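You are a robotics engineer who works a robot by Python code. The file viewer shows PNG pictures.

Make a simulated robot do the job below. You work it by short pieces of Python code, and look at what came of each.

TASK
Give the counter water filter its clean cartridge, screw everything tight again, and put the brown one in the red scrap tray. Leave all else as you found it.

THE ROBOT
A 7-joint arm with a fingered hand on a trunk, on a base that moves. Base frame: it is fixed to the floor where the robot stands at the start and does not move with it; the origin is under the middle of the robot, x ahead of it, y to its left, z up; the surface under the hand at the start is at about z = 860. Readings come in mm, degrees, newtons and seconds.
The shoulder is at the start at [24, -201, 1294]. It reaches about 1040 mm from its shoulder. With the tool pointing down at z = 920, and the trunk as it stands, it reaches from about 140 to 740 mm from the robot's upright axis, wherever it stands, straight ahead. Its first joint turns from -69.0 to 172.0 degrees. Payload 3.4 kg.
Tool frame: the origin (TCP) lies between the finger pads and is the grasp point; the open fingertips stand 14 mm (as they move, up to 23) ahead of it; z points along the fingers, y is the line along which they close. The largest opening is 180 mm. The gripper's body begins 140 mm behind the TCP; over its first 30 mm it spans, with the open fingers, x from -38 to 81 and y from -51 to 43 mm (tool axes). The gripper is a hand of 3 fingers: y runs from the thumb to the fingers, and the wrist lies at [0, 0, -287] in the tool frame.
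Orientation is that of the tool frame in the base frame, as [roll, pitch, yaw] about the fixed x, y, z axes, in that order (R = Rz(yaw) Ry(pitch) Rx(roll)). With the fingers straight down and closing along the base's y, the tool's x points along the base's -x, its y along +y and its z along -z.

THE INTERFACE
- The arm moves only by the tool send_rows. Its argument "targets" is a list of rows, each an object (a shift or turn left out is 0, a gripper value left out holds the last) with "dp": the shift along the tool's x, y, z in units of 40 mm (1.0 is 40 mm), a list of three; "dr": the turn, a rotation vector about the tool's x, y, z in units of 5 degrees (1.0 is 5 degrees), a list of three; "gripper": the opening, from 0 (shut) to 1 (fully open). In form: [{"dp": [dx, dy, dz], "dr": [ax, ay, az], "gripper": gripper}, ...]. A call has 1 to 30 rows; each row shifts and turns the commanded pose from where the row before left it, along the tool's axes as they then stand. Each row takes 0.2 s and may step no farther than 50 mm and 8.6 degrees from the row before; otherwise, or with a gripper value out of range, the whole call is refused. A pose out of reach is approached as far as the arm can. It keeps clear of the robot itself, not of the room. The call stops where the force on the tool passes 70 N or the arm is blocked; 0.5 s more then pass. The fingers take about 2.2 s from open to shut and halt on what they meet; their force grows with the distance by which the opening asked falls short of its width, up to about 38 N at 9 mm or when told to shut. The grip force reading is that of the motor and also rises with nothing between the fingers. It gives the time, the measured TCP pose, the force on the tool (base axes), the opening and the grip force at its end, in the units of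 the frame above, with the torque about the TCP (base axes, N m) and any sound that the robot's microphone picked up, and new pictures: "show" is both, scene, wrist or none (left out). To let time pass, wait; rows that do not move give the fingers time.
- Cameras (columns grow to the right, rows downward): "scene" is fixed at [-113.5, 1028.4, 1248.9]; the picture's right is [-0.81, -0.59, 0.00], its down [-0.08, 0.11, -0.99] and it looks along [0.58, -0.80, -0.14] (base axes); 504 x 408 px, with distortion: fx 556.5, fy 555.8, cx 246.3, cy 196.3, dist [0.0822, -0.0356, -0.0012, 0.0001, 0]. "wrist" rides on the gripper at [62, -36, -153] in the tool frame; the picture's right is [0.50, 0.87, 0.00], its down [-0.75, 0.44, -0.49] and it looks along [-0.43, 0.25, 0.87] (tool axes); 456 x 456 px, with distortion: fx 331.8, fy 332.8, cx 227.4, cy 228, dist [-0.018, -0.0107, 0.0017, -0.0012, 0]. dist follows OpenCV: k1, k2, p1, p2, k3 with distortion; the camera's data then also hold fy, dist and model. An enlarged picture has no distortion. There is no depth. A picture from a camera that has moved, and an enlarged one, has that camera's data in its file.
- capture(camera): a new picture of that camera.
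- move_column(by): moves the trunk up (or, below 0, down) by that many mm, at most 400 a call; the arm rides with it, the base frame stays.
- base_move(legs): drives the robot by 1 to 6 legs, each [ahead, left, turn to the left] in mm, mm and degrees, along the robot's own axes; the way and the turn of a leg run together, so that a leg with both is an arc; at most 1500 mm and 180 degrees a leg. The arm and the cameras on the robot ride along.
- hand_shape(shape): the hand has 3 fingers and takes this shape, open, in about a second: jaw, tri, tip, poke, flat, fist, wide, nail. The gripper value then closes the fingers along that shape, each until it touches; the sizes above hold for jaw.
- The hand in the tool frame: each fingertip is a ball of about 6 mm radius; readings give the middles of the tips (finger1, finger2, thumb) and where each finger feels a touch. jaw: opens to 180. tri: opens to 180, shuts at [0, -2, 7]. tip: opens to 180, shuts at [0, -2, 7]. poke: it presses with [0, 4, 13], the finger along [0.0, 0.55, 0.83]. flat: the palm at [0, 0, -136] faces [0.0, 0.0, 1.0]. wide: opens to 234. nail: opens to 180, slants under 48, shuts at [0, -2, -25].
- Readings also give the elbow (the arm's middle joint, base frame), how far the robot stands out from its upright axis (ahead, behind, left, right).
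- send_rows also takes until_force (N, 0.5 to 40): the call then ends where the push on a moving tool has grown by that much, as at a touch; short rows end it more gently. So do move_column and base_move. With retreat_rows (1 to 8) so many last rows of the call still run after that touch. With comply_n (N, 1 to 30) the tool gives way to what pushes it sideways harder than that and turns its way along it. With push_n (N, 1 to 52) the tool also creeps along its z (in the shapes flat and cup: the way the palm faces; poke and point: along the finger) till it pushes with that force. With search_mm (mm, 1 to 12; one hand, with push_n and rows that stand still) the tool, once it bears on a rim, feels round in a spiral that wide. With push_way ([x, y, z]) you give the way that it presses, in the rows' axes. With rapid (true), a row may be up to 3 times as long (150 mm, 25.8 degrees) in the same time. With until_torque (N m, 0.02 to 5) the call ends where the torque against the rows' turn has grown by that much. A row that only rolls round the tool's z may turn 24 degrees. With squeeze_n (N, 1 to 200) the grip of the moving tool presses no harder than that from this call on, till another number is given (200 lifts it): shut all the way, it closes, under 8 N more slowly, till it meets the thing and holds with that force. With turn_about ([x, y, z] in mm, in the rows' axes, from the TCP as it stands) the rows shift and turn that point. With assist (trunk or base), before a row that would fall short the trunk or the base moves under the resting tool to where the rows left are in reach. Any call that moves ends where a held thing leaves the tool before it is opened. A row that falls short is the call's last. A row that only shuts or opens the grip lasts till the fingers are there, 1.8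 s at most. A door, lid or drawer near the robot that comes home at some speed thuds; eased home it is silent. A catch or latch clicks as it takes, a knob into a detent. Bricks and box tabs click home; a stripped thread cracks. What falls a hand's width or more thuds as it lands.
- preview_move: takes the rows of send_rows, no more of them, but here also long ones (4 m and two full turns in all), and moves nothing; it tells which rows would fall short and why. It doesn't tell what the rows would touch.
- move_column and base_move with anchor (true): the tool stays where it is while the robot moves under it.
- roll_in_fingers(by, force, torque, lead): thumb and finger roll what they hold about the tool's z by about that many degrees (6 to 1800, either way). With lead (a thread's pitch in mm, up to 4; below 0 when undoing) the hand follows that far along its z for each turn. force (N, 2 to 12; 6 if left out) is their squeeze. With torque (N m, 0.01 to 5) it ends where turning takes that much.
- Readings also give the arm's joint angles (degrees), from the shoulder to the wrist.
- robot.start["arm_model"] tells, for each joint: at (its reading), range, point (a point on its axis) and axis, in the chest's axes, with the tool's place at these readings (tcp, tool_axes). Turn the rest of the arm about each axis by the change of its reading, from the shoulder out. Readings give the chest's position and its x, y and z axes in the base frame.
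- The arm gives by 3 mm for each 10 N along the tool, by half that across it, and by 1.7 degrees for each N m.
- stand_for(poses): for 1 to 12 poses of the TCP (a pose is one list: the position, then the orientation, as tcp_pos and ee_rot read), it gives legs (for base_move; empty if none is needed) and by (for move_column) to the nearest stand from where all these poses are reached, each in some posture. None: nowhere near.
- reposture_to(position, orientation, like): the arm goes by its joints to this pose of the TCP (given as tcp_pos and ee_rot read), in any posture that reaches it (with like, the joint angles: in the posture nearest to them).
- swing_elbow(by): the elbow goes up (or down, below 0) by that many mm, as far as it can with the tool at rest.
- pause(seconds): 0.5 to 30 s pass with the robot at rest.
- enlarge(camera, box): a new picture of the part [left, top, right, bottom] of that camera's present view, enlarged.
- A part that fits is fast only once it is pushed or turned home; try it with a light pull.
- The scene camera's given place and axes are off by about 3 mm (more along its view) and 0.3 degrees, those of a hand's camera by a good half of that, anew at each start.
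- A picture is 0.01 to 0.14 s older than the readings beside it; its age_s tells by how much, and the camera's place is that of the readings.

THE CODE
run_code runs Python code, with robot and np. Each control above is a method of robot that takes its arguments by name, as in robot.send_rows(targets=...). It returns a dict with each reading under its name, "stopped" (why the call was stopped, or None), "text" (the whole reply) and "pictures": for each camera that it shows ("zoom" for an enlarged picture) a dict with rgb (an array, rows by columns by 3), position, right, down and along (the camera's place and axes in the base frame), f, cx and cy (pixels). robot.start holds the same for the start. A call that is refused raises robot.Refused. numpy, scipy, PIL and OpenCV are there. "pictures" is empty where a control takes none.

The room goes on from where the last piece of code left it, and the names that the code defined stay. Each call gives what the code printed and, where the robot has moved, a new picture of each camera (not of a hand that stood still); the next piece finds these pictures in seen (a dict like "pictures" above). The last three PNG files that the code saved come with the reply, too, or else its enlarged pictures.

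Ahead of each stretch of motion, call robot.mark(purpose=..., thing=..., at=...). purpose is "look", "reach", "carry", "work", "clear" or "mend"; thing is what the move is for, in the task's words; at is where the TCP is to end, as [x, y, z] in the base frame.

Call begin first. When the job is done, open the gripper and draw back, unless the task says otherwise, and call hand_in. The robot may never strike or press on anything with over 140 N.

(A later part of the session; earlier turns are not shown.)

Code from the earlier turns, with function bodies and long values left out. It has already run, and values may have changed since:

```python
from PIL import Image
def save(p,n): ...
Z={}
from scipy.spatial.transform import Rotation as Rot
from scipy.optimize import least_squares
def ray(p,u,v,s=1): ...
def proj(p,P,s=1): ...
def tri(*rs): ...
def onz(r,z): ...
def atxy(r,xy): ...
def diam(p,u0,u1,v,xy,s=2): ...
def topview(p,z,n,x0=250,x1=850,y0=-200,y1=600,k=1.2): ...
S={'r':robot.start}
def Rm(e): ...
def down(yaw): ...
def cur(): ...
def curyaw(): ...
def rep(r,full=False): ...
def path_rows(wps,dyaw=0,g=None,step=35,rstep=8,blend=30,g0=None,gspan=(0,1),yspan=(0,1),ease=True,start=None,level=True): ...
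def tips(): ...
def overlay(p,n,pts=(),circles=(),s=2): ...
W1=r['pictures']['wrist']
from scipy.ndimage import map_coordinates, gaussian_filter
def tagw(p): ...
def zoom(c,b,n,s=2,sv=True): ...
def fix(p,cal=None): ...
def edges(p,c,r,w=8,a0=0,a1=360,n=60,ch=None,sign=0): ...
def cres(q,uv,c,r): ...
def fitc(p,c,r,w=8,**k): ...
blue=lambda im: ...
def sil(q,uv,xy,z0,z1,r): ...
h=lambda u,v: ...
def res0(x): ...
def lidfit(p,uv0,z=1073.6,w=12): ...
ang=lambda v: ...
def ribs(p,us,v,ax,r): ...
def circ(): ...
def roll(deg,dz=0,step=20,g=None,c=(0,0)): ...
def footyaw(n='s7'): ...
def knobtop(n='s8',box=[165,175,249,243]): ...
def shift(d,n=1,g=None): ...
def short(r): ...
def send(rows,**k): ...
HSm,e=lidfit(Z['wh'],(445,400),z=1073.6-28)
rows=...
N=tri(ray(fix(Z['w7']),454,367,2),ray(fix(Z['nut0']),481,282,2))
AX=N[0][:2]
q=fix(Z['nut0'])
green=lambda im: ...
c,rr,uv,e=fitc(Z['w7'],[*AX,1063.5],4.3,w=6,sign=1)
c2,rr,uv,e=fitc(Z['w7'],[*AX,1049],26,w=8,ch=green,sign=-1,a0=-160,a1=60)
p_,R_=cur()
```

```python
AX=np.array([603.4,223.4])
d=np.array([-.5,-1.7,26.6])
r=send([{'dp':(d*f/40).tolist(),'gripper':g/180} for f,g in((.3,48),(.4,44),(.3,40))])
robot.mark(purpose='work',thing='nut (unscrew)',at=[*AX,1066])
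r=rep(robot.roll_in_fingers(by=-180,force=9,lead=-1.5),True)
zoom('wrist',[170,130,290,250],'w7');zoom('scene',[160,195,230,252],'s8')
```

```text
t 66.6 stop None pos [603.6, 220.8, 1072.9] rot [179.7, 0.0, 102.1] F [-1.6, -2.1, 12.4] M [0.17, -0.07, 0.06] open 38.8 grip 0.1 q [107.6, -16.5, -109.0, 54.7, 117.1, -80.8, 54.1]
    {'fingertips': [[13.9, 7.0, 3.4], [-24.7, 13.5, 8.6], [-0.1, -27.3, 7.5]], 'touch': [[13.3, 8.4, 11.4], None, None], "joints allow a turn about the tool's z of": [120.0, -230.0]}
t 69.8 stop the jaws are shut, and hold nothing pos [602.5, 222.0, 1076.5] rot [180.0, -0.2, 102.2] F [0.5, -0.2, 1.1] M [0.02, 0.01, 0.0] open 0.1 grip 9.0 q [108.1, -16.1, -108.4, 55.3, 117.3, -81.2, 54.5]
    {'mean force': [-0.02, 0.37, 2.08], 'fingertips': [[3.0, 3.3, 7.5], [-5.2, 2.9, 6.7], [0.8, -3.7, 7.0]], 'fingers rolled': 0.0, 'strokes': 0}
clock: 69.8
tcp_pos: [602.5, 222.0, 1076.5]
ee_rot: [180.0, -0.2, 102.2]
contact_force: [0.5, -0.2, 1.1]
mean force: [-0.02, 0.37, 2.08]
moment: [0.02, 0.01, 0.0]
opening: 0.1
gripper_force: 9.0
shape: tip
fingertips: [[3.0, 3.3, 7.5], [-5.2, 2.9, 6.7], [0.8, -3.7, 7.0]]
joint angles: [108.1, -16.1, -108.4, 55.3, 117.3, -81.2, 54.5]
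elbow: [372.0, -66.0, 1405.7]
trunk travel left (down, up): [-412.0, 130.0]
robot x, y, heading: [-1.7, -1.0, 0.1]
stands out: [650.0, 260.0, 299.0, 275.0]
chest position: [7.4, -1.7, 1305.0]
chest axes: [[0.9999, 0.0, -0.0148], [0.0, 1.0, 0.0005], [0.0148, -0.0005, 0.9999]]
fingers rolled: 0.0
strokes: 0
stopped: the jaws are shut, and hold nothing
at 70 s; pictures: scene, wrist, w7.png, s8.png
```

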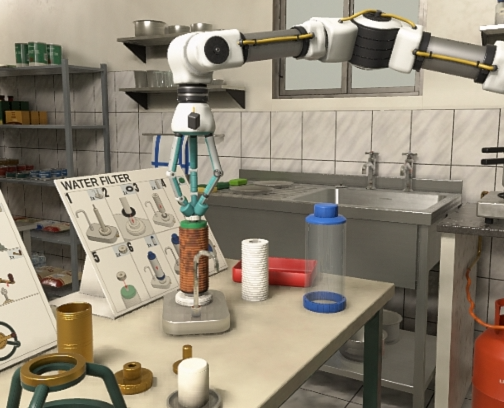

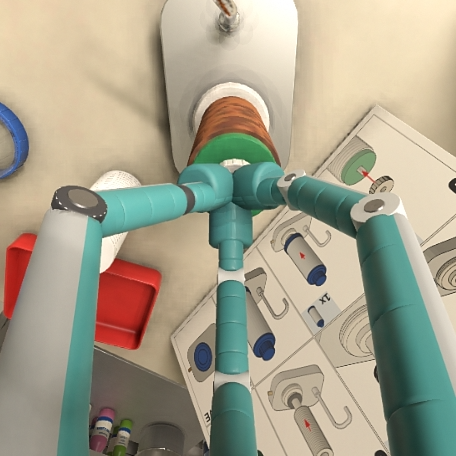

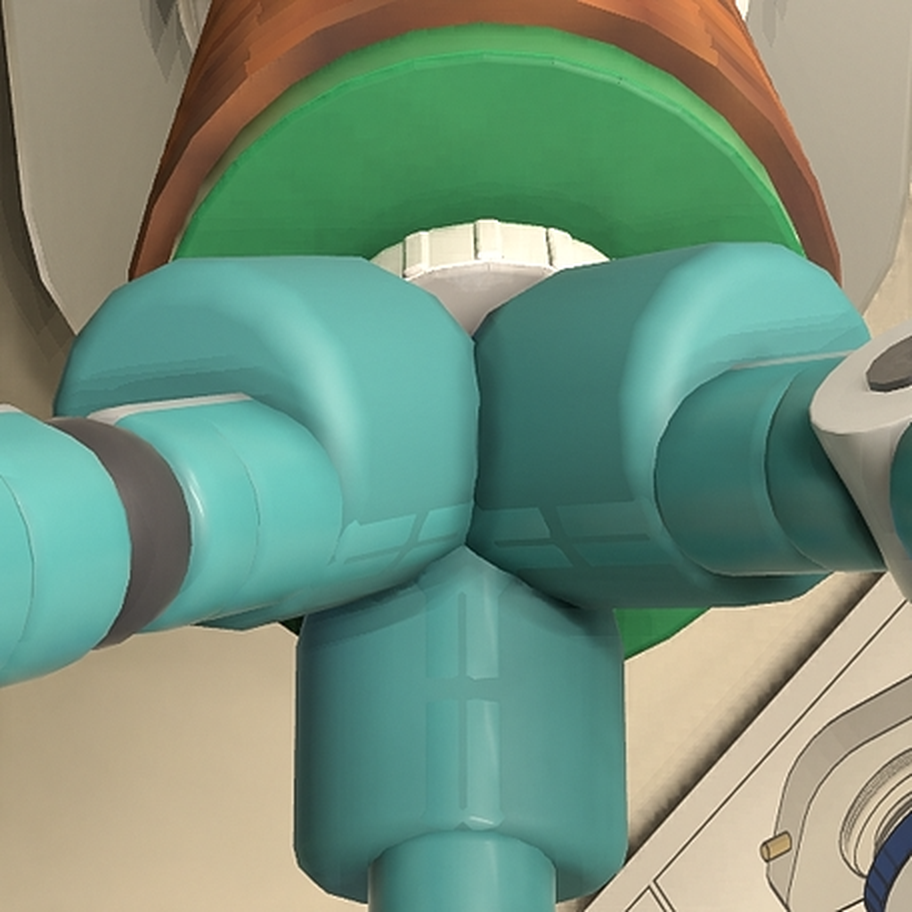

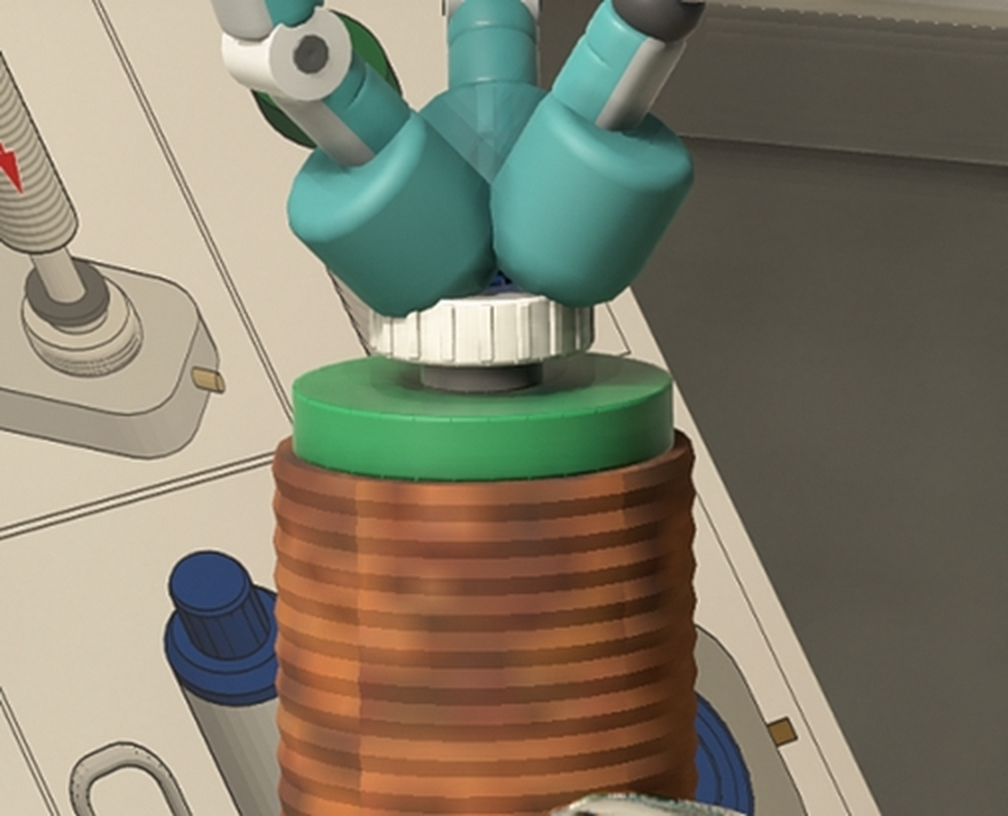

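```python
robot.mark(purpose='mend',thing='nut (missed grip)',at=[*AX,1082])
r=send([{'dp':[0,0,-6/40],'gripper':10/180},{'gripper':58/180}])
zoom('wrist',[170,130,290,250],'w7');zoom('scene',[150,170,240,243],'s8')
def intool(P): p_,R_=cur(); return R_.inv().apply(np.array(P)-p_)
def fit3(p,c,r,w=8,**k):
    """level circle of known radius: free centre in 3D"""
    c0,r0,uv,e=fitc(p,c,r,w=w,**k); q=fix(p)
    s=least_squares(lambda x:cres(q,uv,x,r),c0,loss='cauchy',f_scale=.5); return s.x,np.median(abs(s.fun))
c,rr,uv,e=fitc(Z['w7'],[*AX,1061.7],4.3,w=12,sign=1); print('hole',c,rr,e,intool(c))
print(proj(fix(Z['s8']),tips(),2),r['chest position'])
```

```text
t 71.8 stop None pos [600.6, 223.0, 1081.9] rot [180.0, -0.2, 102.2] F [0.6, -0.9, 0.4] M [0.0, -0.01, -0.01] open 57.6 grip 0.1 q [109.3, -16.1, -107.6, 55.0, 117.8, -82.3, 54.3]
    {'fingertips': [[30.7, 16.8, 7.2], [-30.5, 17.3, 7.2], [-0.2, -35.5, 6.6]], "joints allow a turn about the tool's z of": [120.0, -230.0]}
hole [ 603.32  223.93 1061.7 ] 4.3577403723009 0.049545123575490096 [ 0.27  2.86 20.2 ]
[[324.55 446.63]
 [497.65 397.42]
 [679.77 438.39]] [8.6, -1.0, 1296.3]
at 72 s; pictures: scene, wrist, w7.png, s8.png
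```

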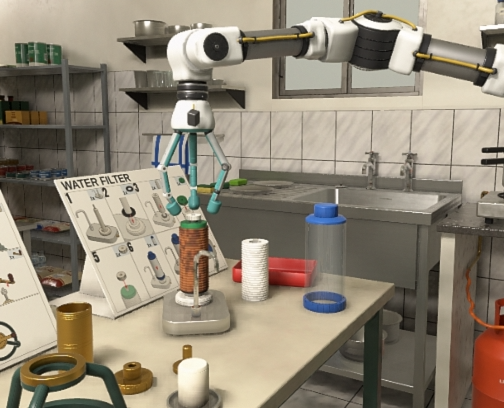

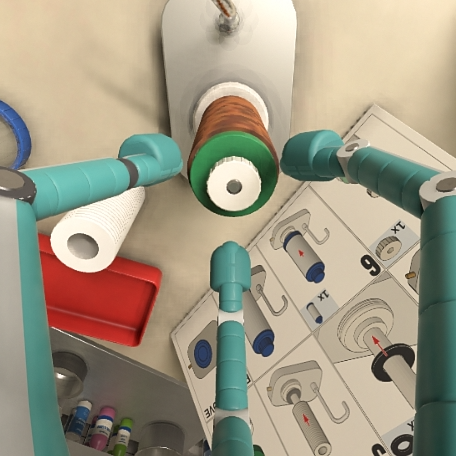

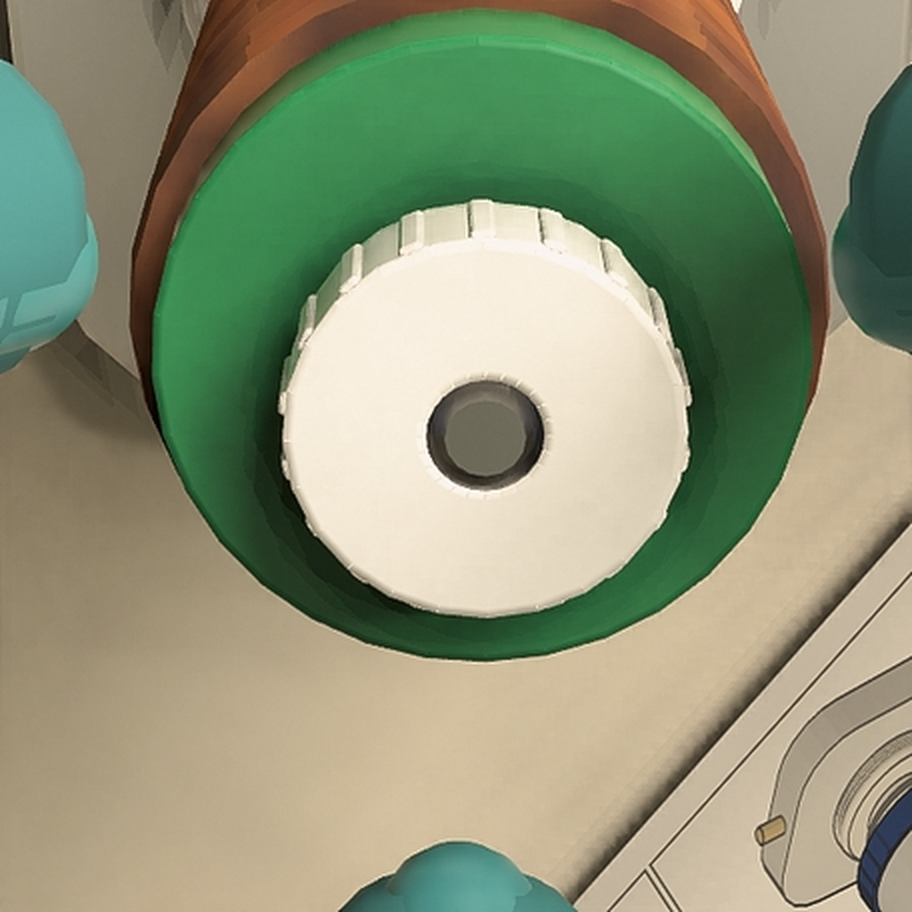

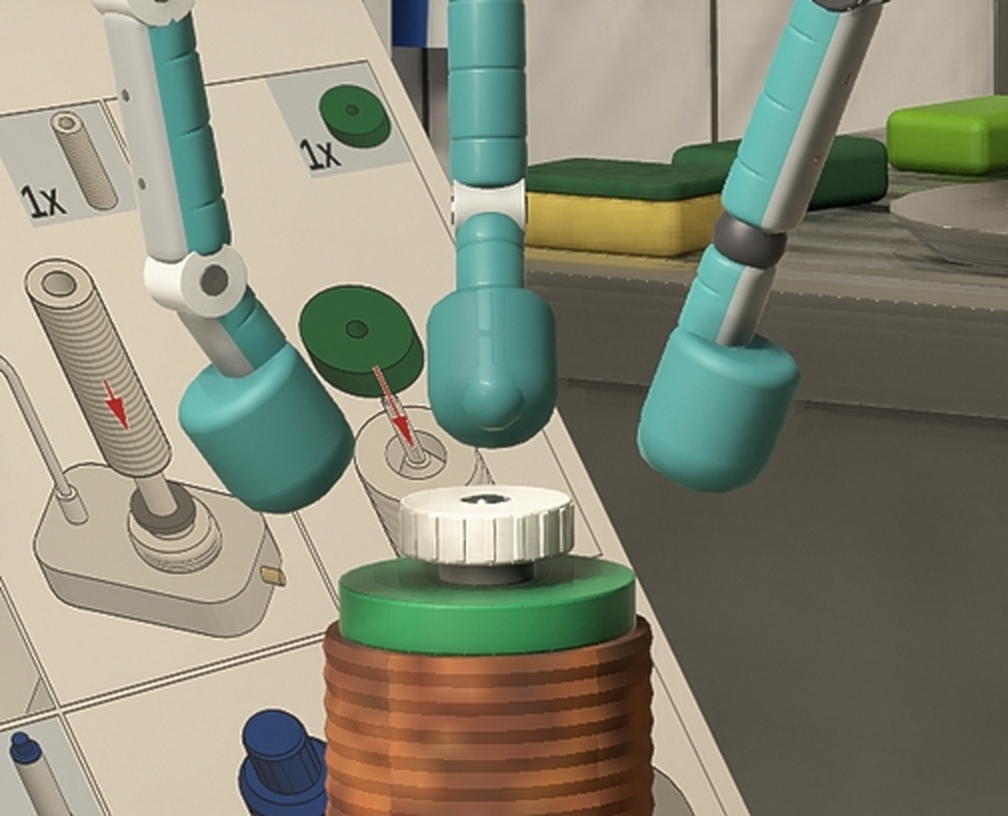

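```python
sw=robot.start['pictures']['wrist']; R0=Rm(robot.start['ee_rot']); p0=np.array(robot.start['tcp_pos'])
Mp=R0.inv().apply(sw['position']-p0); MR=R0.inv()*Rot.from_matrix(np.c_[sw['right'],sw['down'],sw['along']]); print(Mp,MR.as_matrix())
def retag(p):
    p['tR']=Rot.from_matrix(np.c_[p['right'],p['down'],p['along']])*MR.inv(); p['tp']=p['position']-p['tR'].apply(Mp); return p
for n,p in Z.items():
    if p.get('cam')=='wrist':
        a=p['tp'].copy(); retag(p); print(n,a,p['tp'],p['tR'].as_euler('xyz',degrees=True))
def zoom(c,b,n,s=2,sv=True):
    r=robot.enlarge(camera=c,box=[int(round(x)) for x in b]); p=dict(r['pictures']['zoom'],cam=c)
    if c=='wrist': retag(p)
    Z[n]=p
    if sv:
        im=Image.fromarray(np.asarray(p['rgb']).astype(np.uint8)); im.resize((im.width*s,im.height*s),Image.LANCZOS).save(n+'.png')
    return p
def intool(p,P): return p['tR'].inv().apply(np.array(P)-p['tp'])
print(intool(Z['w7'],c))
s=least_squares(res0,np.r_[np.zeros(12),571.5,223,1072,41.2,1099,563.5,69,983,14],loss='soft_l1'); x=s.x
print(x[:6],x[6:12],x[12:])
p=zoom('wrist',[150,110,320,280],'w8'); overlay(fix(p),'w8',p['tp']+p['tR'].apply(S['r']['fingertips']),[(t,6) for t in p['tp']+p['tR'].apply(S['r']['fingertips'])])
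```

```text
[  63.9   -37.85 -151.65] [[ 0.5  -0.75 -0.43]
 [ 0.87  0.44  0.25]
 [ 0.   -0.49  0.87]]
w1 [ 487.5  191.8 1244.8] [ 487.5  191.8 1244.8] [179.9  -0.1 179.9]
w2 [ 487.5  191.8 1244.8] [ 487.5  191.8 1244.8] [179.9  -0.1 179.9]
w4 [ 570.6  223.2 1135.3] [ 570.59  220.88 1136.67] [179.95   0.08  30.11]
w5 [ 570.6  223.2 1135.3] [ 570.59  220.88 1136.67] [179.95   0.08  30.11]
w6 [ 570.6  223.2 1135.3] [ 570.59  220.88 1136.67] [179.95   0.08  30.11]
w7 [ 600.6  223.  1081.9] [ 603.13  222.38 1082.82] [-179.97   -0.36  102.23]
wh [ 410.7   23.9 1035. ] [ 411.38   24.18 1035.64] [ 179.89    0.02 -149.87]
[ 1.35  0.53 21.13]
[-1.61 -0.67  0.94 -0.07 -0.33 -0.1 ] [ 0.21 -0.07 -0.04 -0.25  0.06 -0.01] [ 572.64  221.81 1073.62   41.22 1101.91  564.69   68.79  985.81   13.89]
at 72 s; pictures: w8.png
```

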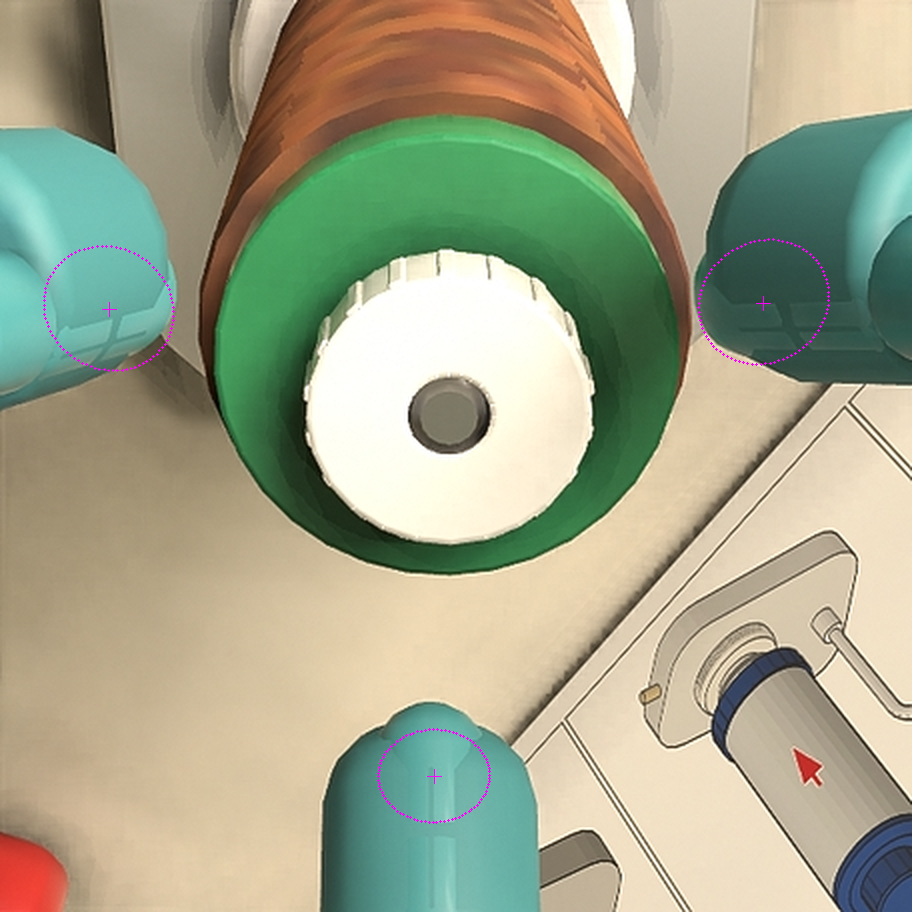

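```python
print(W1['position'],Z['w4']['position'],W1['along'],Z['w4']['along'])
print(Z['w7']['position'],Z['w8']['position'],seen['wrist']['position'])
Mp=np.array([62.,-36,-153]); t=np.radians(29.6)
rt=np.array([.5,.8660,0]); al=np.array([-np.sin(t)*.8660,np.sin(t)*.5,np.cos(t)]); MRn=Rot.from_matrix(np.c_[rt,np.cross(al,rt),al])
print((MRn.inv()*MR).as_rotvec(degrees=True))
for n,p in Z.items():
    if p.get('cam')=='wrist':
        retag(p); print(n,p['tp'],p['tR'].as_euler('xyz',degrees=True))
print(intool(Z['w7'],c))
p=Z['w8']; overlay(fix(p),'w8',p['tp']+p['tR'].apply(S['r']['fingertips']),[(t,6) for t in p['tp']+p['tR'].apply(S['r']['fingertips'])])
```

```text
[ 607.   285.9 1288.2] [ 607.   285.9 1288.2] [-0.25 -0.43 -0.87] [-0.25 -0.43 -0.87]
[ 552.9  275.9 1234.9] [ 552.9  275.9 1234.9] [ 552.9  275.9 1234.9]
[ 0.08 -0.01 -0.05]
w1 [ 485.6   189.96 1243.46] [179.9  -0.1 179.9]
w2 [ 485.6   189.96 1243.46] [179.9  -0.1 179.9]
w4 [ 571.31  223.42 1135.32] [179.95   0.08  30.11]
w5 [ 571.31  223.42 1135.32] [179.95   0.08  30.11]
w6 [ 571.31  223.42 1135.32] [179.95   0.08  30.11]
w7 [ 600.92  223.85 1081.49] [-179.97   -0.36  102.23]
wh [ 410.67   21.63 1034.29] [ 179.89    0.02 -149.87]
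w8 [ 600.92  223.85 1081.49] [-179.97   -0.36  102.23]
[-0.55  2.38 19.79]
at 72 s; pictures: w8.png
```

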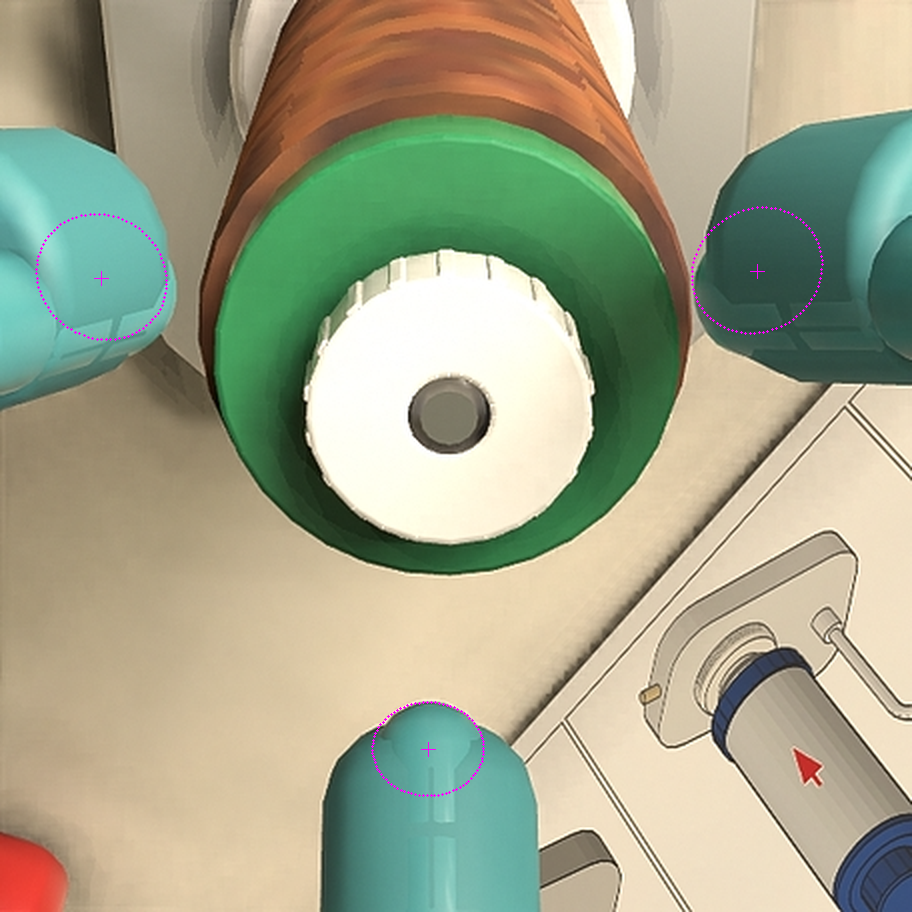

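```python
def pose():
    p=retag(dict(robot.capture(camera='wrist')['pictures']['wrist'],cam='wrist')); Z['last']=p; return p['tp'],p['tR']
def cur(): return pose()
def rep(r,full=False):
    S['r']=r
    print('t',r['clock'],'stop',r['stopped'],'pos',r['tcp_pos'],'cam-pos',pose()[0].round(1),'rot',r['ee_rot'],'F',r['contact_force'],'M',r['moment'],'open',r['opening'],'grip',r['gripper_force'],'q',r['joint angles'],'chest',r['chest position'])
    known={'clock','stopped','tcp_pos','ee_rot','contact_force','moment','opening','gripper_force','joint angles','text','pictures','shape','elbow','trunk travel left (down, up)','robot x, y, heading','stands out','chest position','chest axes'}
    print('   ',{k:v for k,v in r.items() if k not in known})
    if full: print(r['text'])
    return r
robot.mark(purpose='reach',thing='nut',at=[*AX,1065.5])
r=send([{'dp':[-.2/40,1.6/40,5/40]},{'dp':[0,0,5/40]},{'dp':[0,0,3.5/40]},{'dp':[0,0,2.5/40]}],until_force=2.5)
zoom('wrist',[150,110,320,280],'w7');zoom('scene',[150,180,240,253],'s8')
```

```text
t 73.0 stop None pos [603.0, 223.1, 1067.1] cam-pos [ 602.9  221.9 1066.7] rot [180.0, -0.2, 102.2] F [0.6, -1.2, -0.8] M [0.01, -0.02, 0.02] open 57.6 grip 0.1 q [107.9, -16.1, -108.1, 55.2, 116.8, -81.3, 54.4] chest [8.6, -0.9, 1296.3]
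    {'fingertips': [[30.7, 16.8, 7.2], [-30.5, 17.3, 7.2], [-0.2, -35.5, 6.6]], "joints allow a turn about the tool's z of": [120.0, -230.0]}
at 73 s; pictures: scene, wrist, w7.png, s8.png
```

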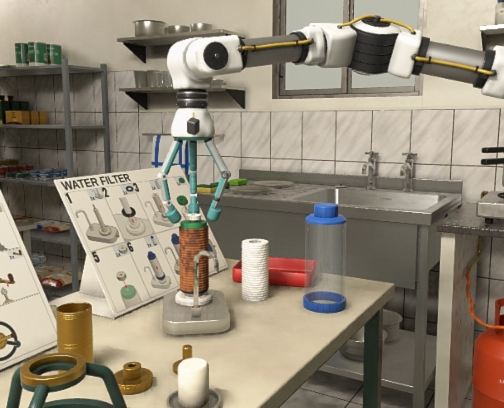

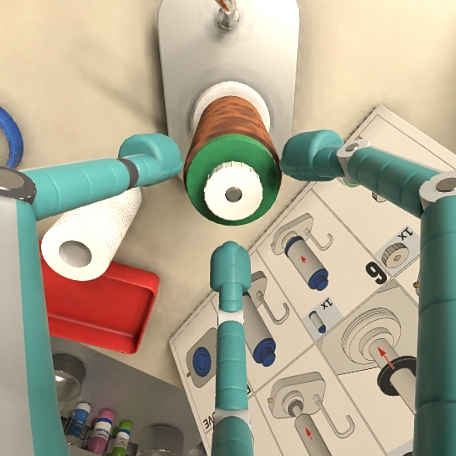

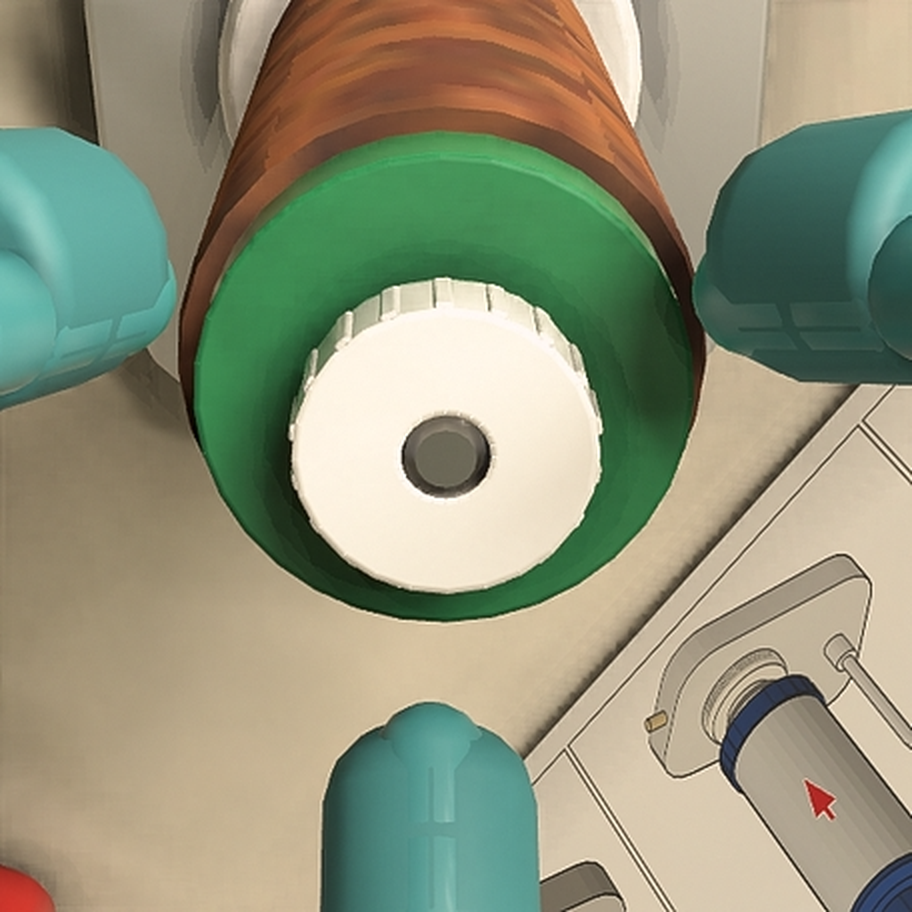

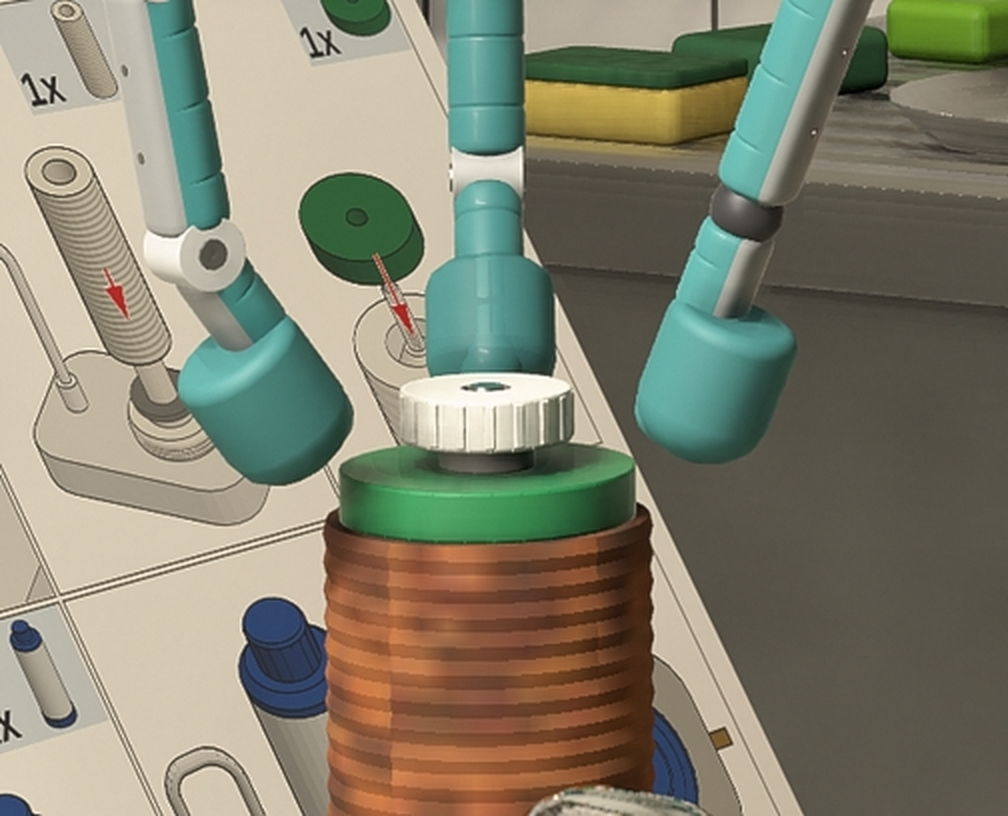

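```python
r=send([{'dp':[.7/40,.8/40,1.0/40]},{'gripper':0}],squeeze_n=9)
print(circ())
zoom('wrist',[150,110,320,280],'w7');zoom('scene',[150,180,240,253],'s8')
```

```text
t 75.1 stop None pos [604.8, 222.3, 1066.1] cam-pos [ 603.4  222.8 1064.4] rot [180.0, -0.2, 102.2] F [-1.1, 0.0, 0.3] M [0.0, 0.01, -0.04] open 24.5 grip 6.5 q [107.6, -16.3, -108.1, 54.8, 116.6, -81.3, 54.4] chest [8.6, -0.9, 1296.3]
    {'fingertips': [[16.3, 9.8, 7.4], [-16.2, 9.4, 7.2], [-0.1, -17.7, 6.9]], 'touch': [[12.7, 7.1, 7.5], [-11.4, 7.4, 7.2], [0.8, -14.6, 6.7]], "joints allow a turn about the tool's z of": [120.0, -230.0]}
(array([0.16, 0.79]), np.float64(18.487840992322436))
at 75 s; pictures: scene, wrist, w7.png, s8.png
```

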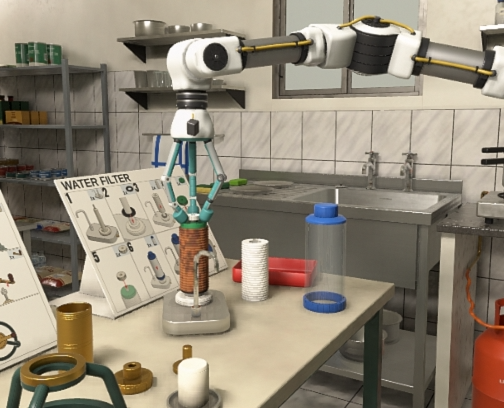

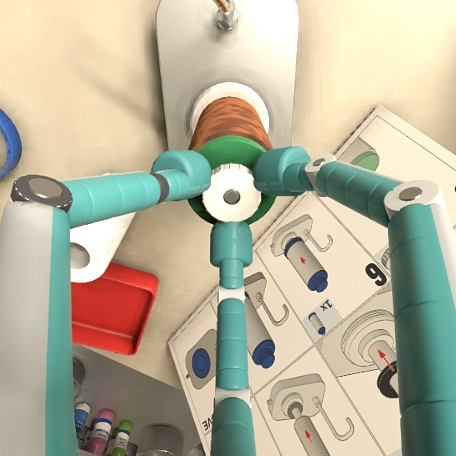

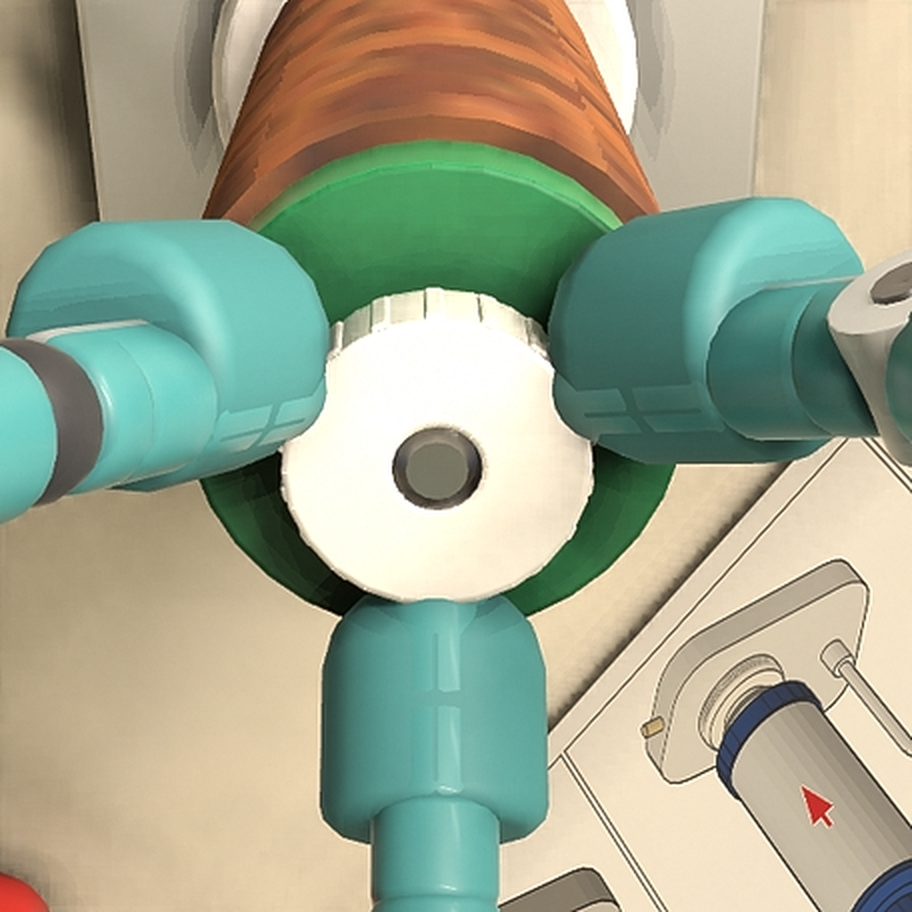

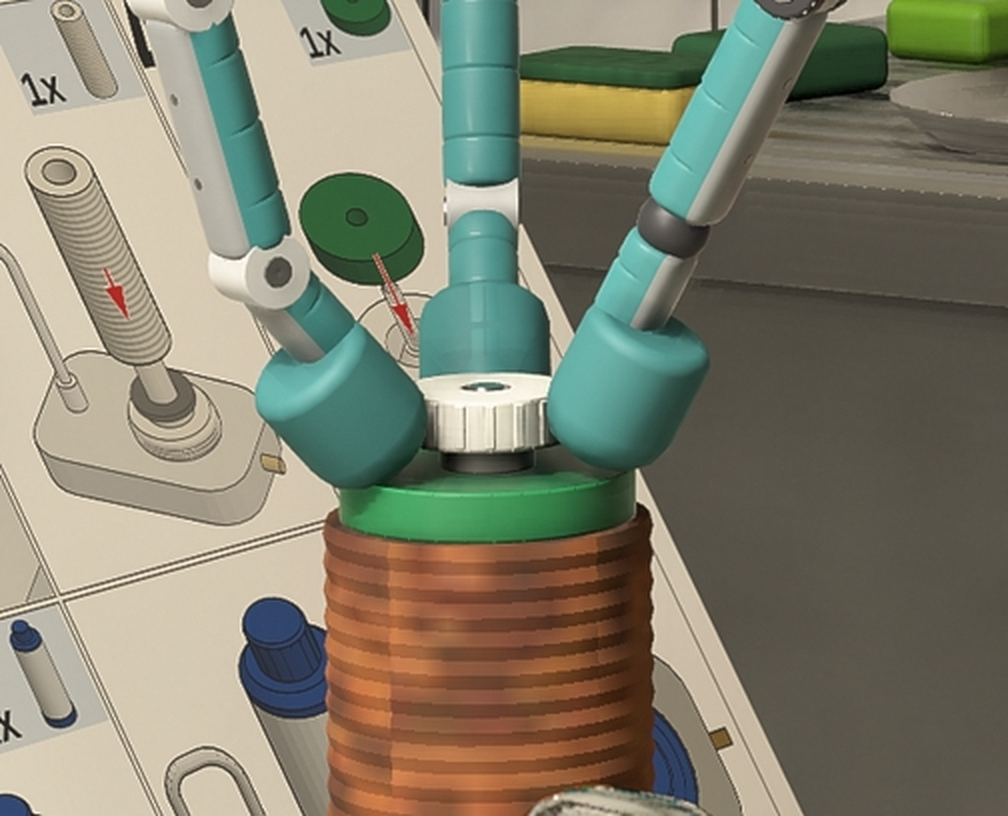

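```python
robot.mark(purpose='work',thing='nut (unscrew)',at=[*AX,1066])
r=rep(robot.roll_in_fingers(by=-180,force=9,lead=-1.5))
zoom('wrist',[150,110,320,280],'w7');zoom('scene',[160,195,230,252],'s8')
```

```text
t 86.1 stop None pos [603.0, 225.3, 1066.1] cam-pos [ 600.8  224.8 1065.7] rot [-179.8, 0.6, -77.6] F [0.3, -0.4, 0.6] M [-0.03, -0.04, 0.0] open 33.7 grip 0.0 q [96.4, -13.5, -88.7, 57.5, 94.5, -92.4, -121.2] chest [8.7, -1.1, 1296.3]
    {'mean force': [0.33, -0.3, 0.17], 'fingertips': [[20.4, 12.0, 7.9], [-19.8, 12.5, 6.9], [0.7, -23.5, 6.6]], 'fingers rolled': -180.0, 'strokes': 2}
at 86 s; pictures: scene, wrist, w7.png, s8.png
```

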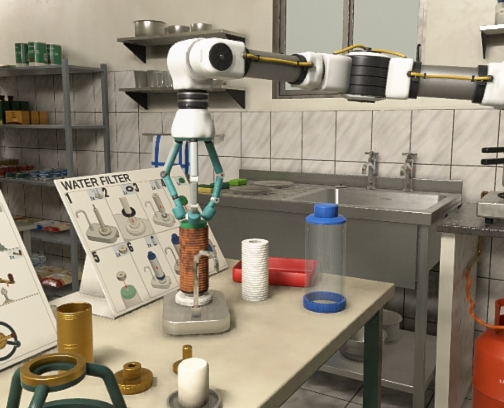

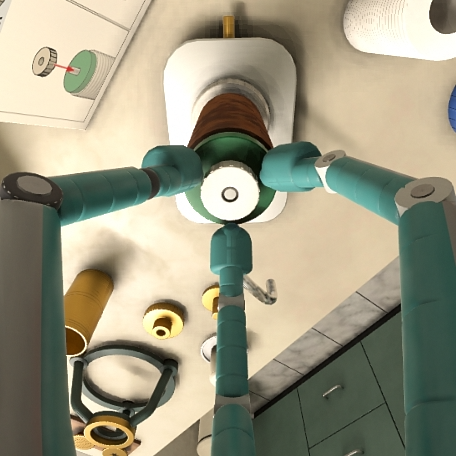

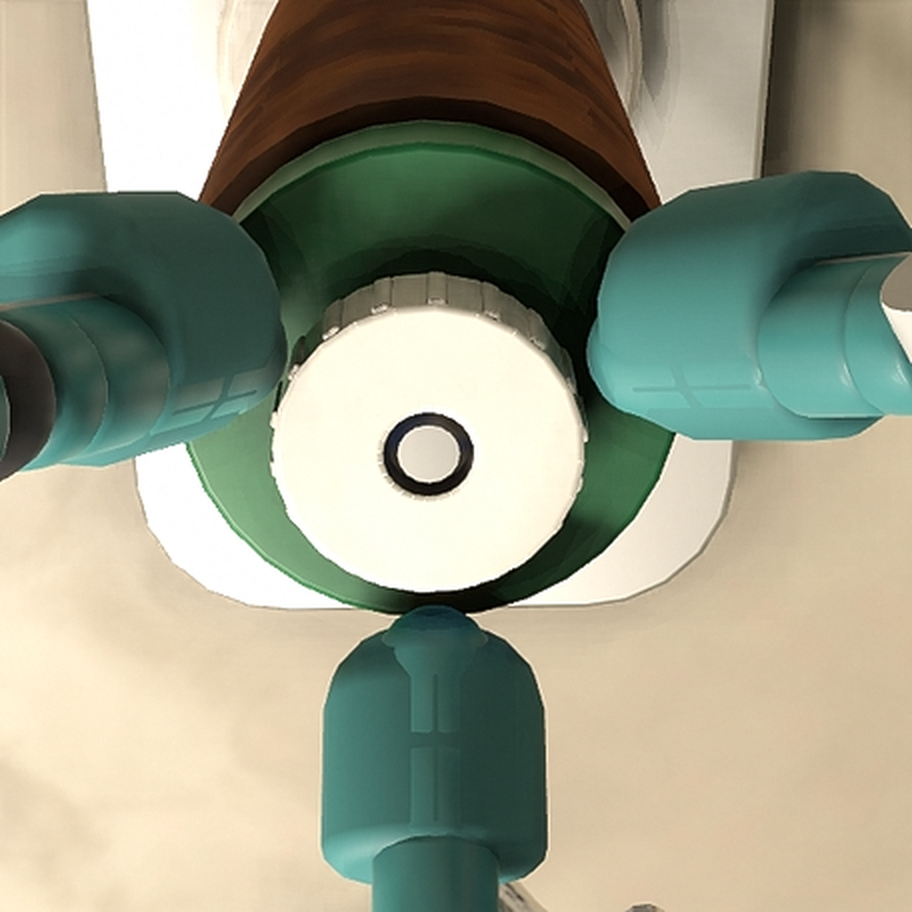

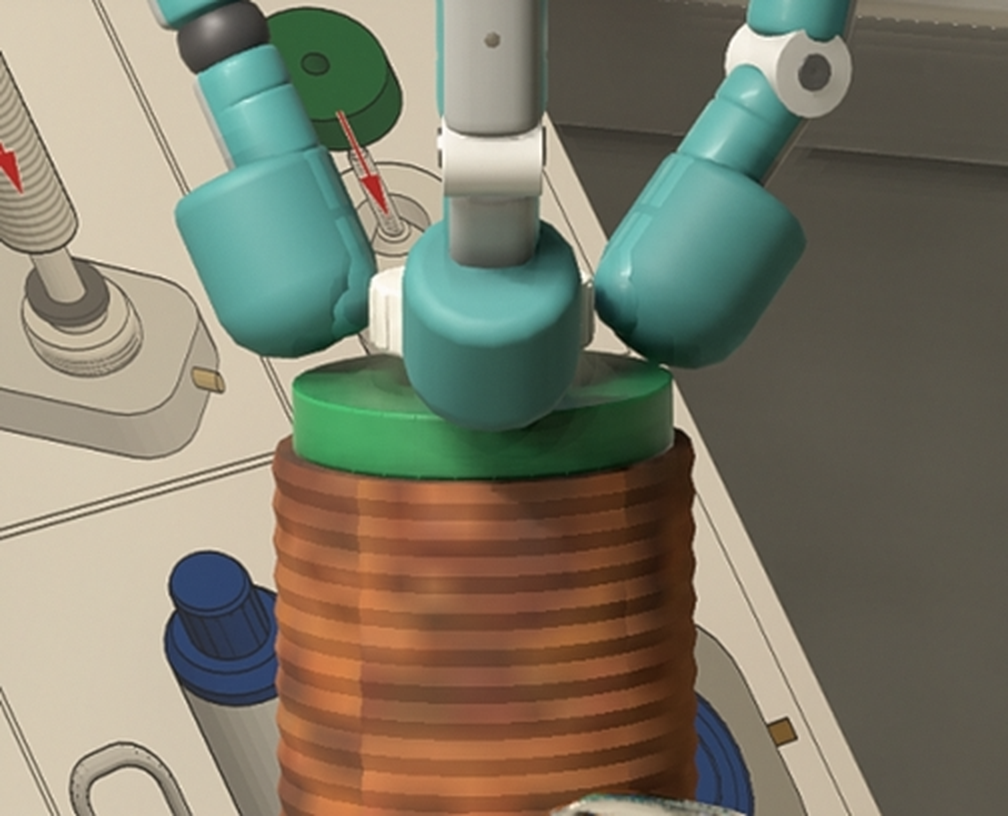

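```python
a=np.asarray(Z['nut0']['rgb']);b=np.asarray(Z['s8']['rgb'])
im=np.concatenate([a[120:200,175:215],b[120:200,175:215],a[120:200,275:315],b[120:200,275:315]],1)
Image.fromarray(im.astype(np.uint8)).resize((1280,640),Image.BICUBIC).save('cmp.png')
for u in (190,194,197):
    for I in(a,b):
        g=I[125:190,u,0].astype(float)-np.maximum(0,I[125:190,u,1].astype(float)-I[125:190,u,0])*2
        d=np.gradient(gaussian_filter(g,.8)); print(u,125+np.argmin(d[30:])+30,end='  ')
print()
for I in(a,b):
    g=green(I[200:260,230:250].astype(float)).mean(1); print(200+np.sum((g-g.min())/(g[20]-g.min())>.5), np.round(g[35:45]))
```

```text
190 177  190 176  194 179  194 176  197 179  197 177  
241 [ 76.  74.  71.  65.  51.  25. -11. -40. -54. -60.]
241 [ 49.  47.  42.  32.  16.  -7. -29. -44. -52. -55.]
at 86 s; pictures: cmp.png
```

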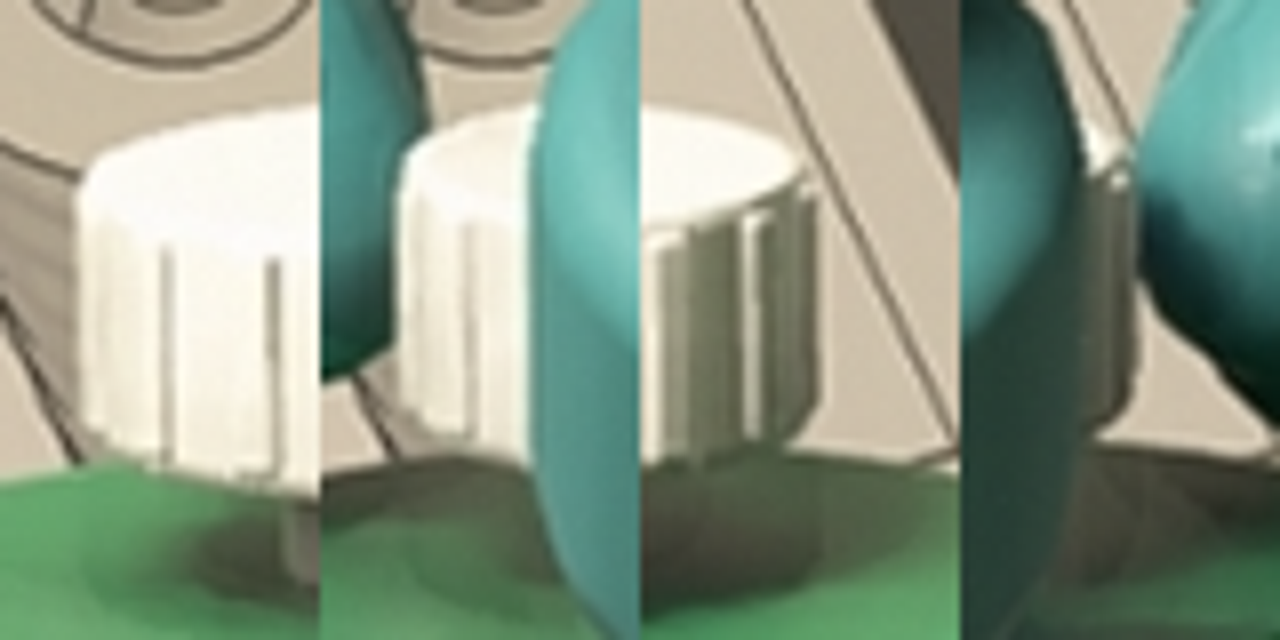

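```python
def q7(): return S['r']['joint angles'][6]
NC=np.array([.1,.4])
def nutoff(zt=3.6,n='w7'):
    p=zoom('wrist',[150,110,320,280],n); 
    P=p['tp']+p['tR'].apply([0,0,zt]); c0=P.copy()
    c,rr,uv,e=fitc(p,c0,4.3,w=14,sign=1); return intool(p,c),rr,e
print(nutoff())
robot.mark(purpose='work',thing='nut (unscrew)',at=[*AX,1068])
r=send([{'gripper':42/180,'dp':[.6/40,-1.0/40,0]}]+roll(q7()-162,step=23.9,c=NC)+[{'gripper':0}],squeeze_n=9)
print(circ(),nutoff())
r=send(roll(322,dz=1.35+1.5,step=23.9,c=NC)+[{},{}],until_torque=.3)
print(circ(),nutoff());zoom('scene',[160,195,230,252],'s8')
```

```text
(array([ 0.76, -1.02,  3.6 ]), np.float64(4.362538216104108), 0.10933688828390092)
t 90.5 stop None pos [602.3, 226.4, 1066.2] cam-pos [ 602.6  224.2 1064.6] rot [-179.6, 0.0, -0.6] F [1.0, -0.2, 0.2] M [-0.07, -0.04, 0.03] open 23.2 grip 5.9 q [103.5, -14.9, -99.7, 55.8, 107.3, -86.1, 159.6] chest [9.3, -0.3, 1293.2]
    {'fingertips': [[16.3, 10.3, 8.4], [-15.4, 8.5, 7.1], [0.8, -17.8, 7.2]], 'touch': [[12.8, 7.7, 7.6], [-11.8, 8.2, 6.0], [0.9, -13.2, 6.1]], "joints allow a turn about the tool's z of": [10.0, -330.0]}
(array([0.96, 0.44]), np.float64(18.23793966643311)) (array([-0.4 ,  2.38,  3.59]), np.float64(4.358599521785941), 0.12585394483613932)
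t 93.9 stop None pos [604.6, 226.5, 1068.3] cam-pos [ 603.6  225.3 1067. ] rot [-179.6, 0.2, -38.7] F [2.4, 0.2, -5.0] M [-0.05, -0.04, -0.05] open 24.3 grip 9.0 q [99.2, -13.7, -88.7, 56.8, 96.7, -93.2, -160.5] chest [11.6, -0.5, 1278.3]
    {'mean force': [1.31, 0.66, -3.66], 'fingertips': [[17.2, 8.9, 8.3], [-14.8, 9.4, 7.2], [0.8, -17.8, 7.2]], 'touch': [[13.6, 6.9, 8.1], [-10.6, 7.5, 6.7], [0.4, -13.4, 5.3]], "joints allow a turn about the tool's z of": [340.0, -10.0]}
(array([1.06, 0.42]), np.float64(18.22665797211486)) (array([0.55, 2.  , 3.59]), np.float64(4.345486376854463), 0.1067036509795504)
at 94 s; pictures: scene, wrist, w7.png, s8.png
```

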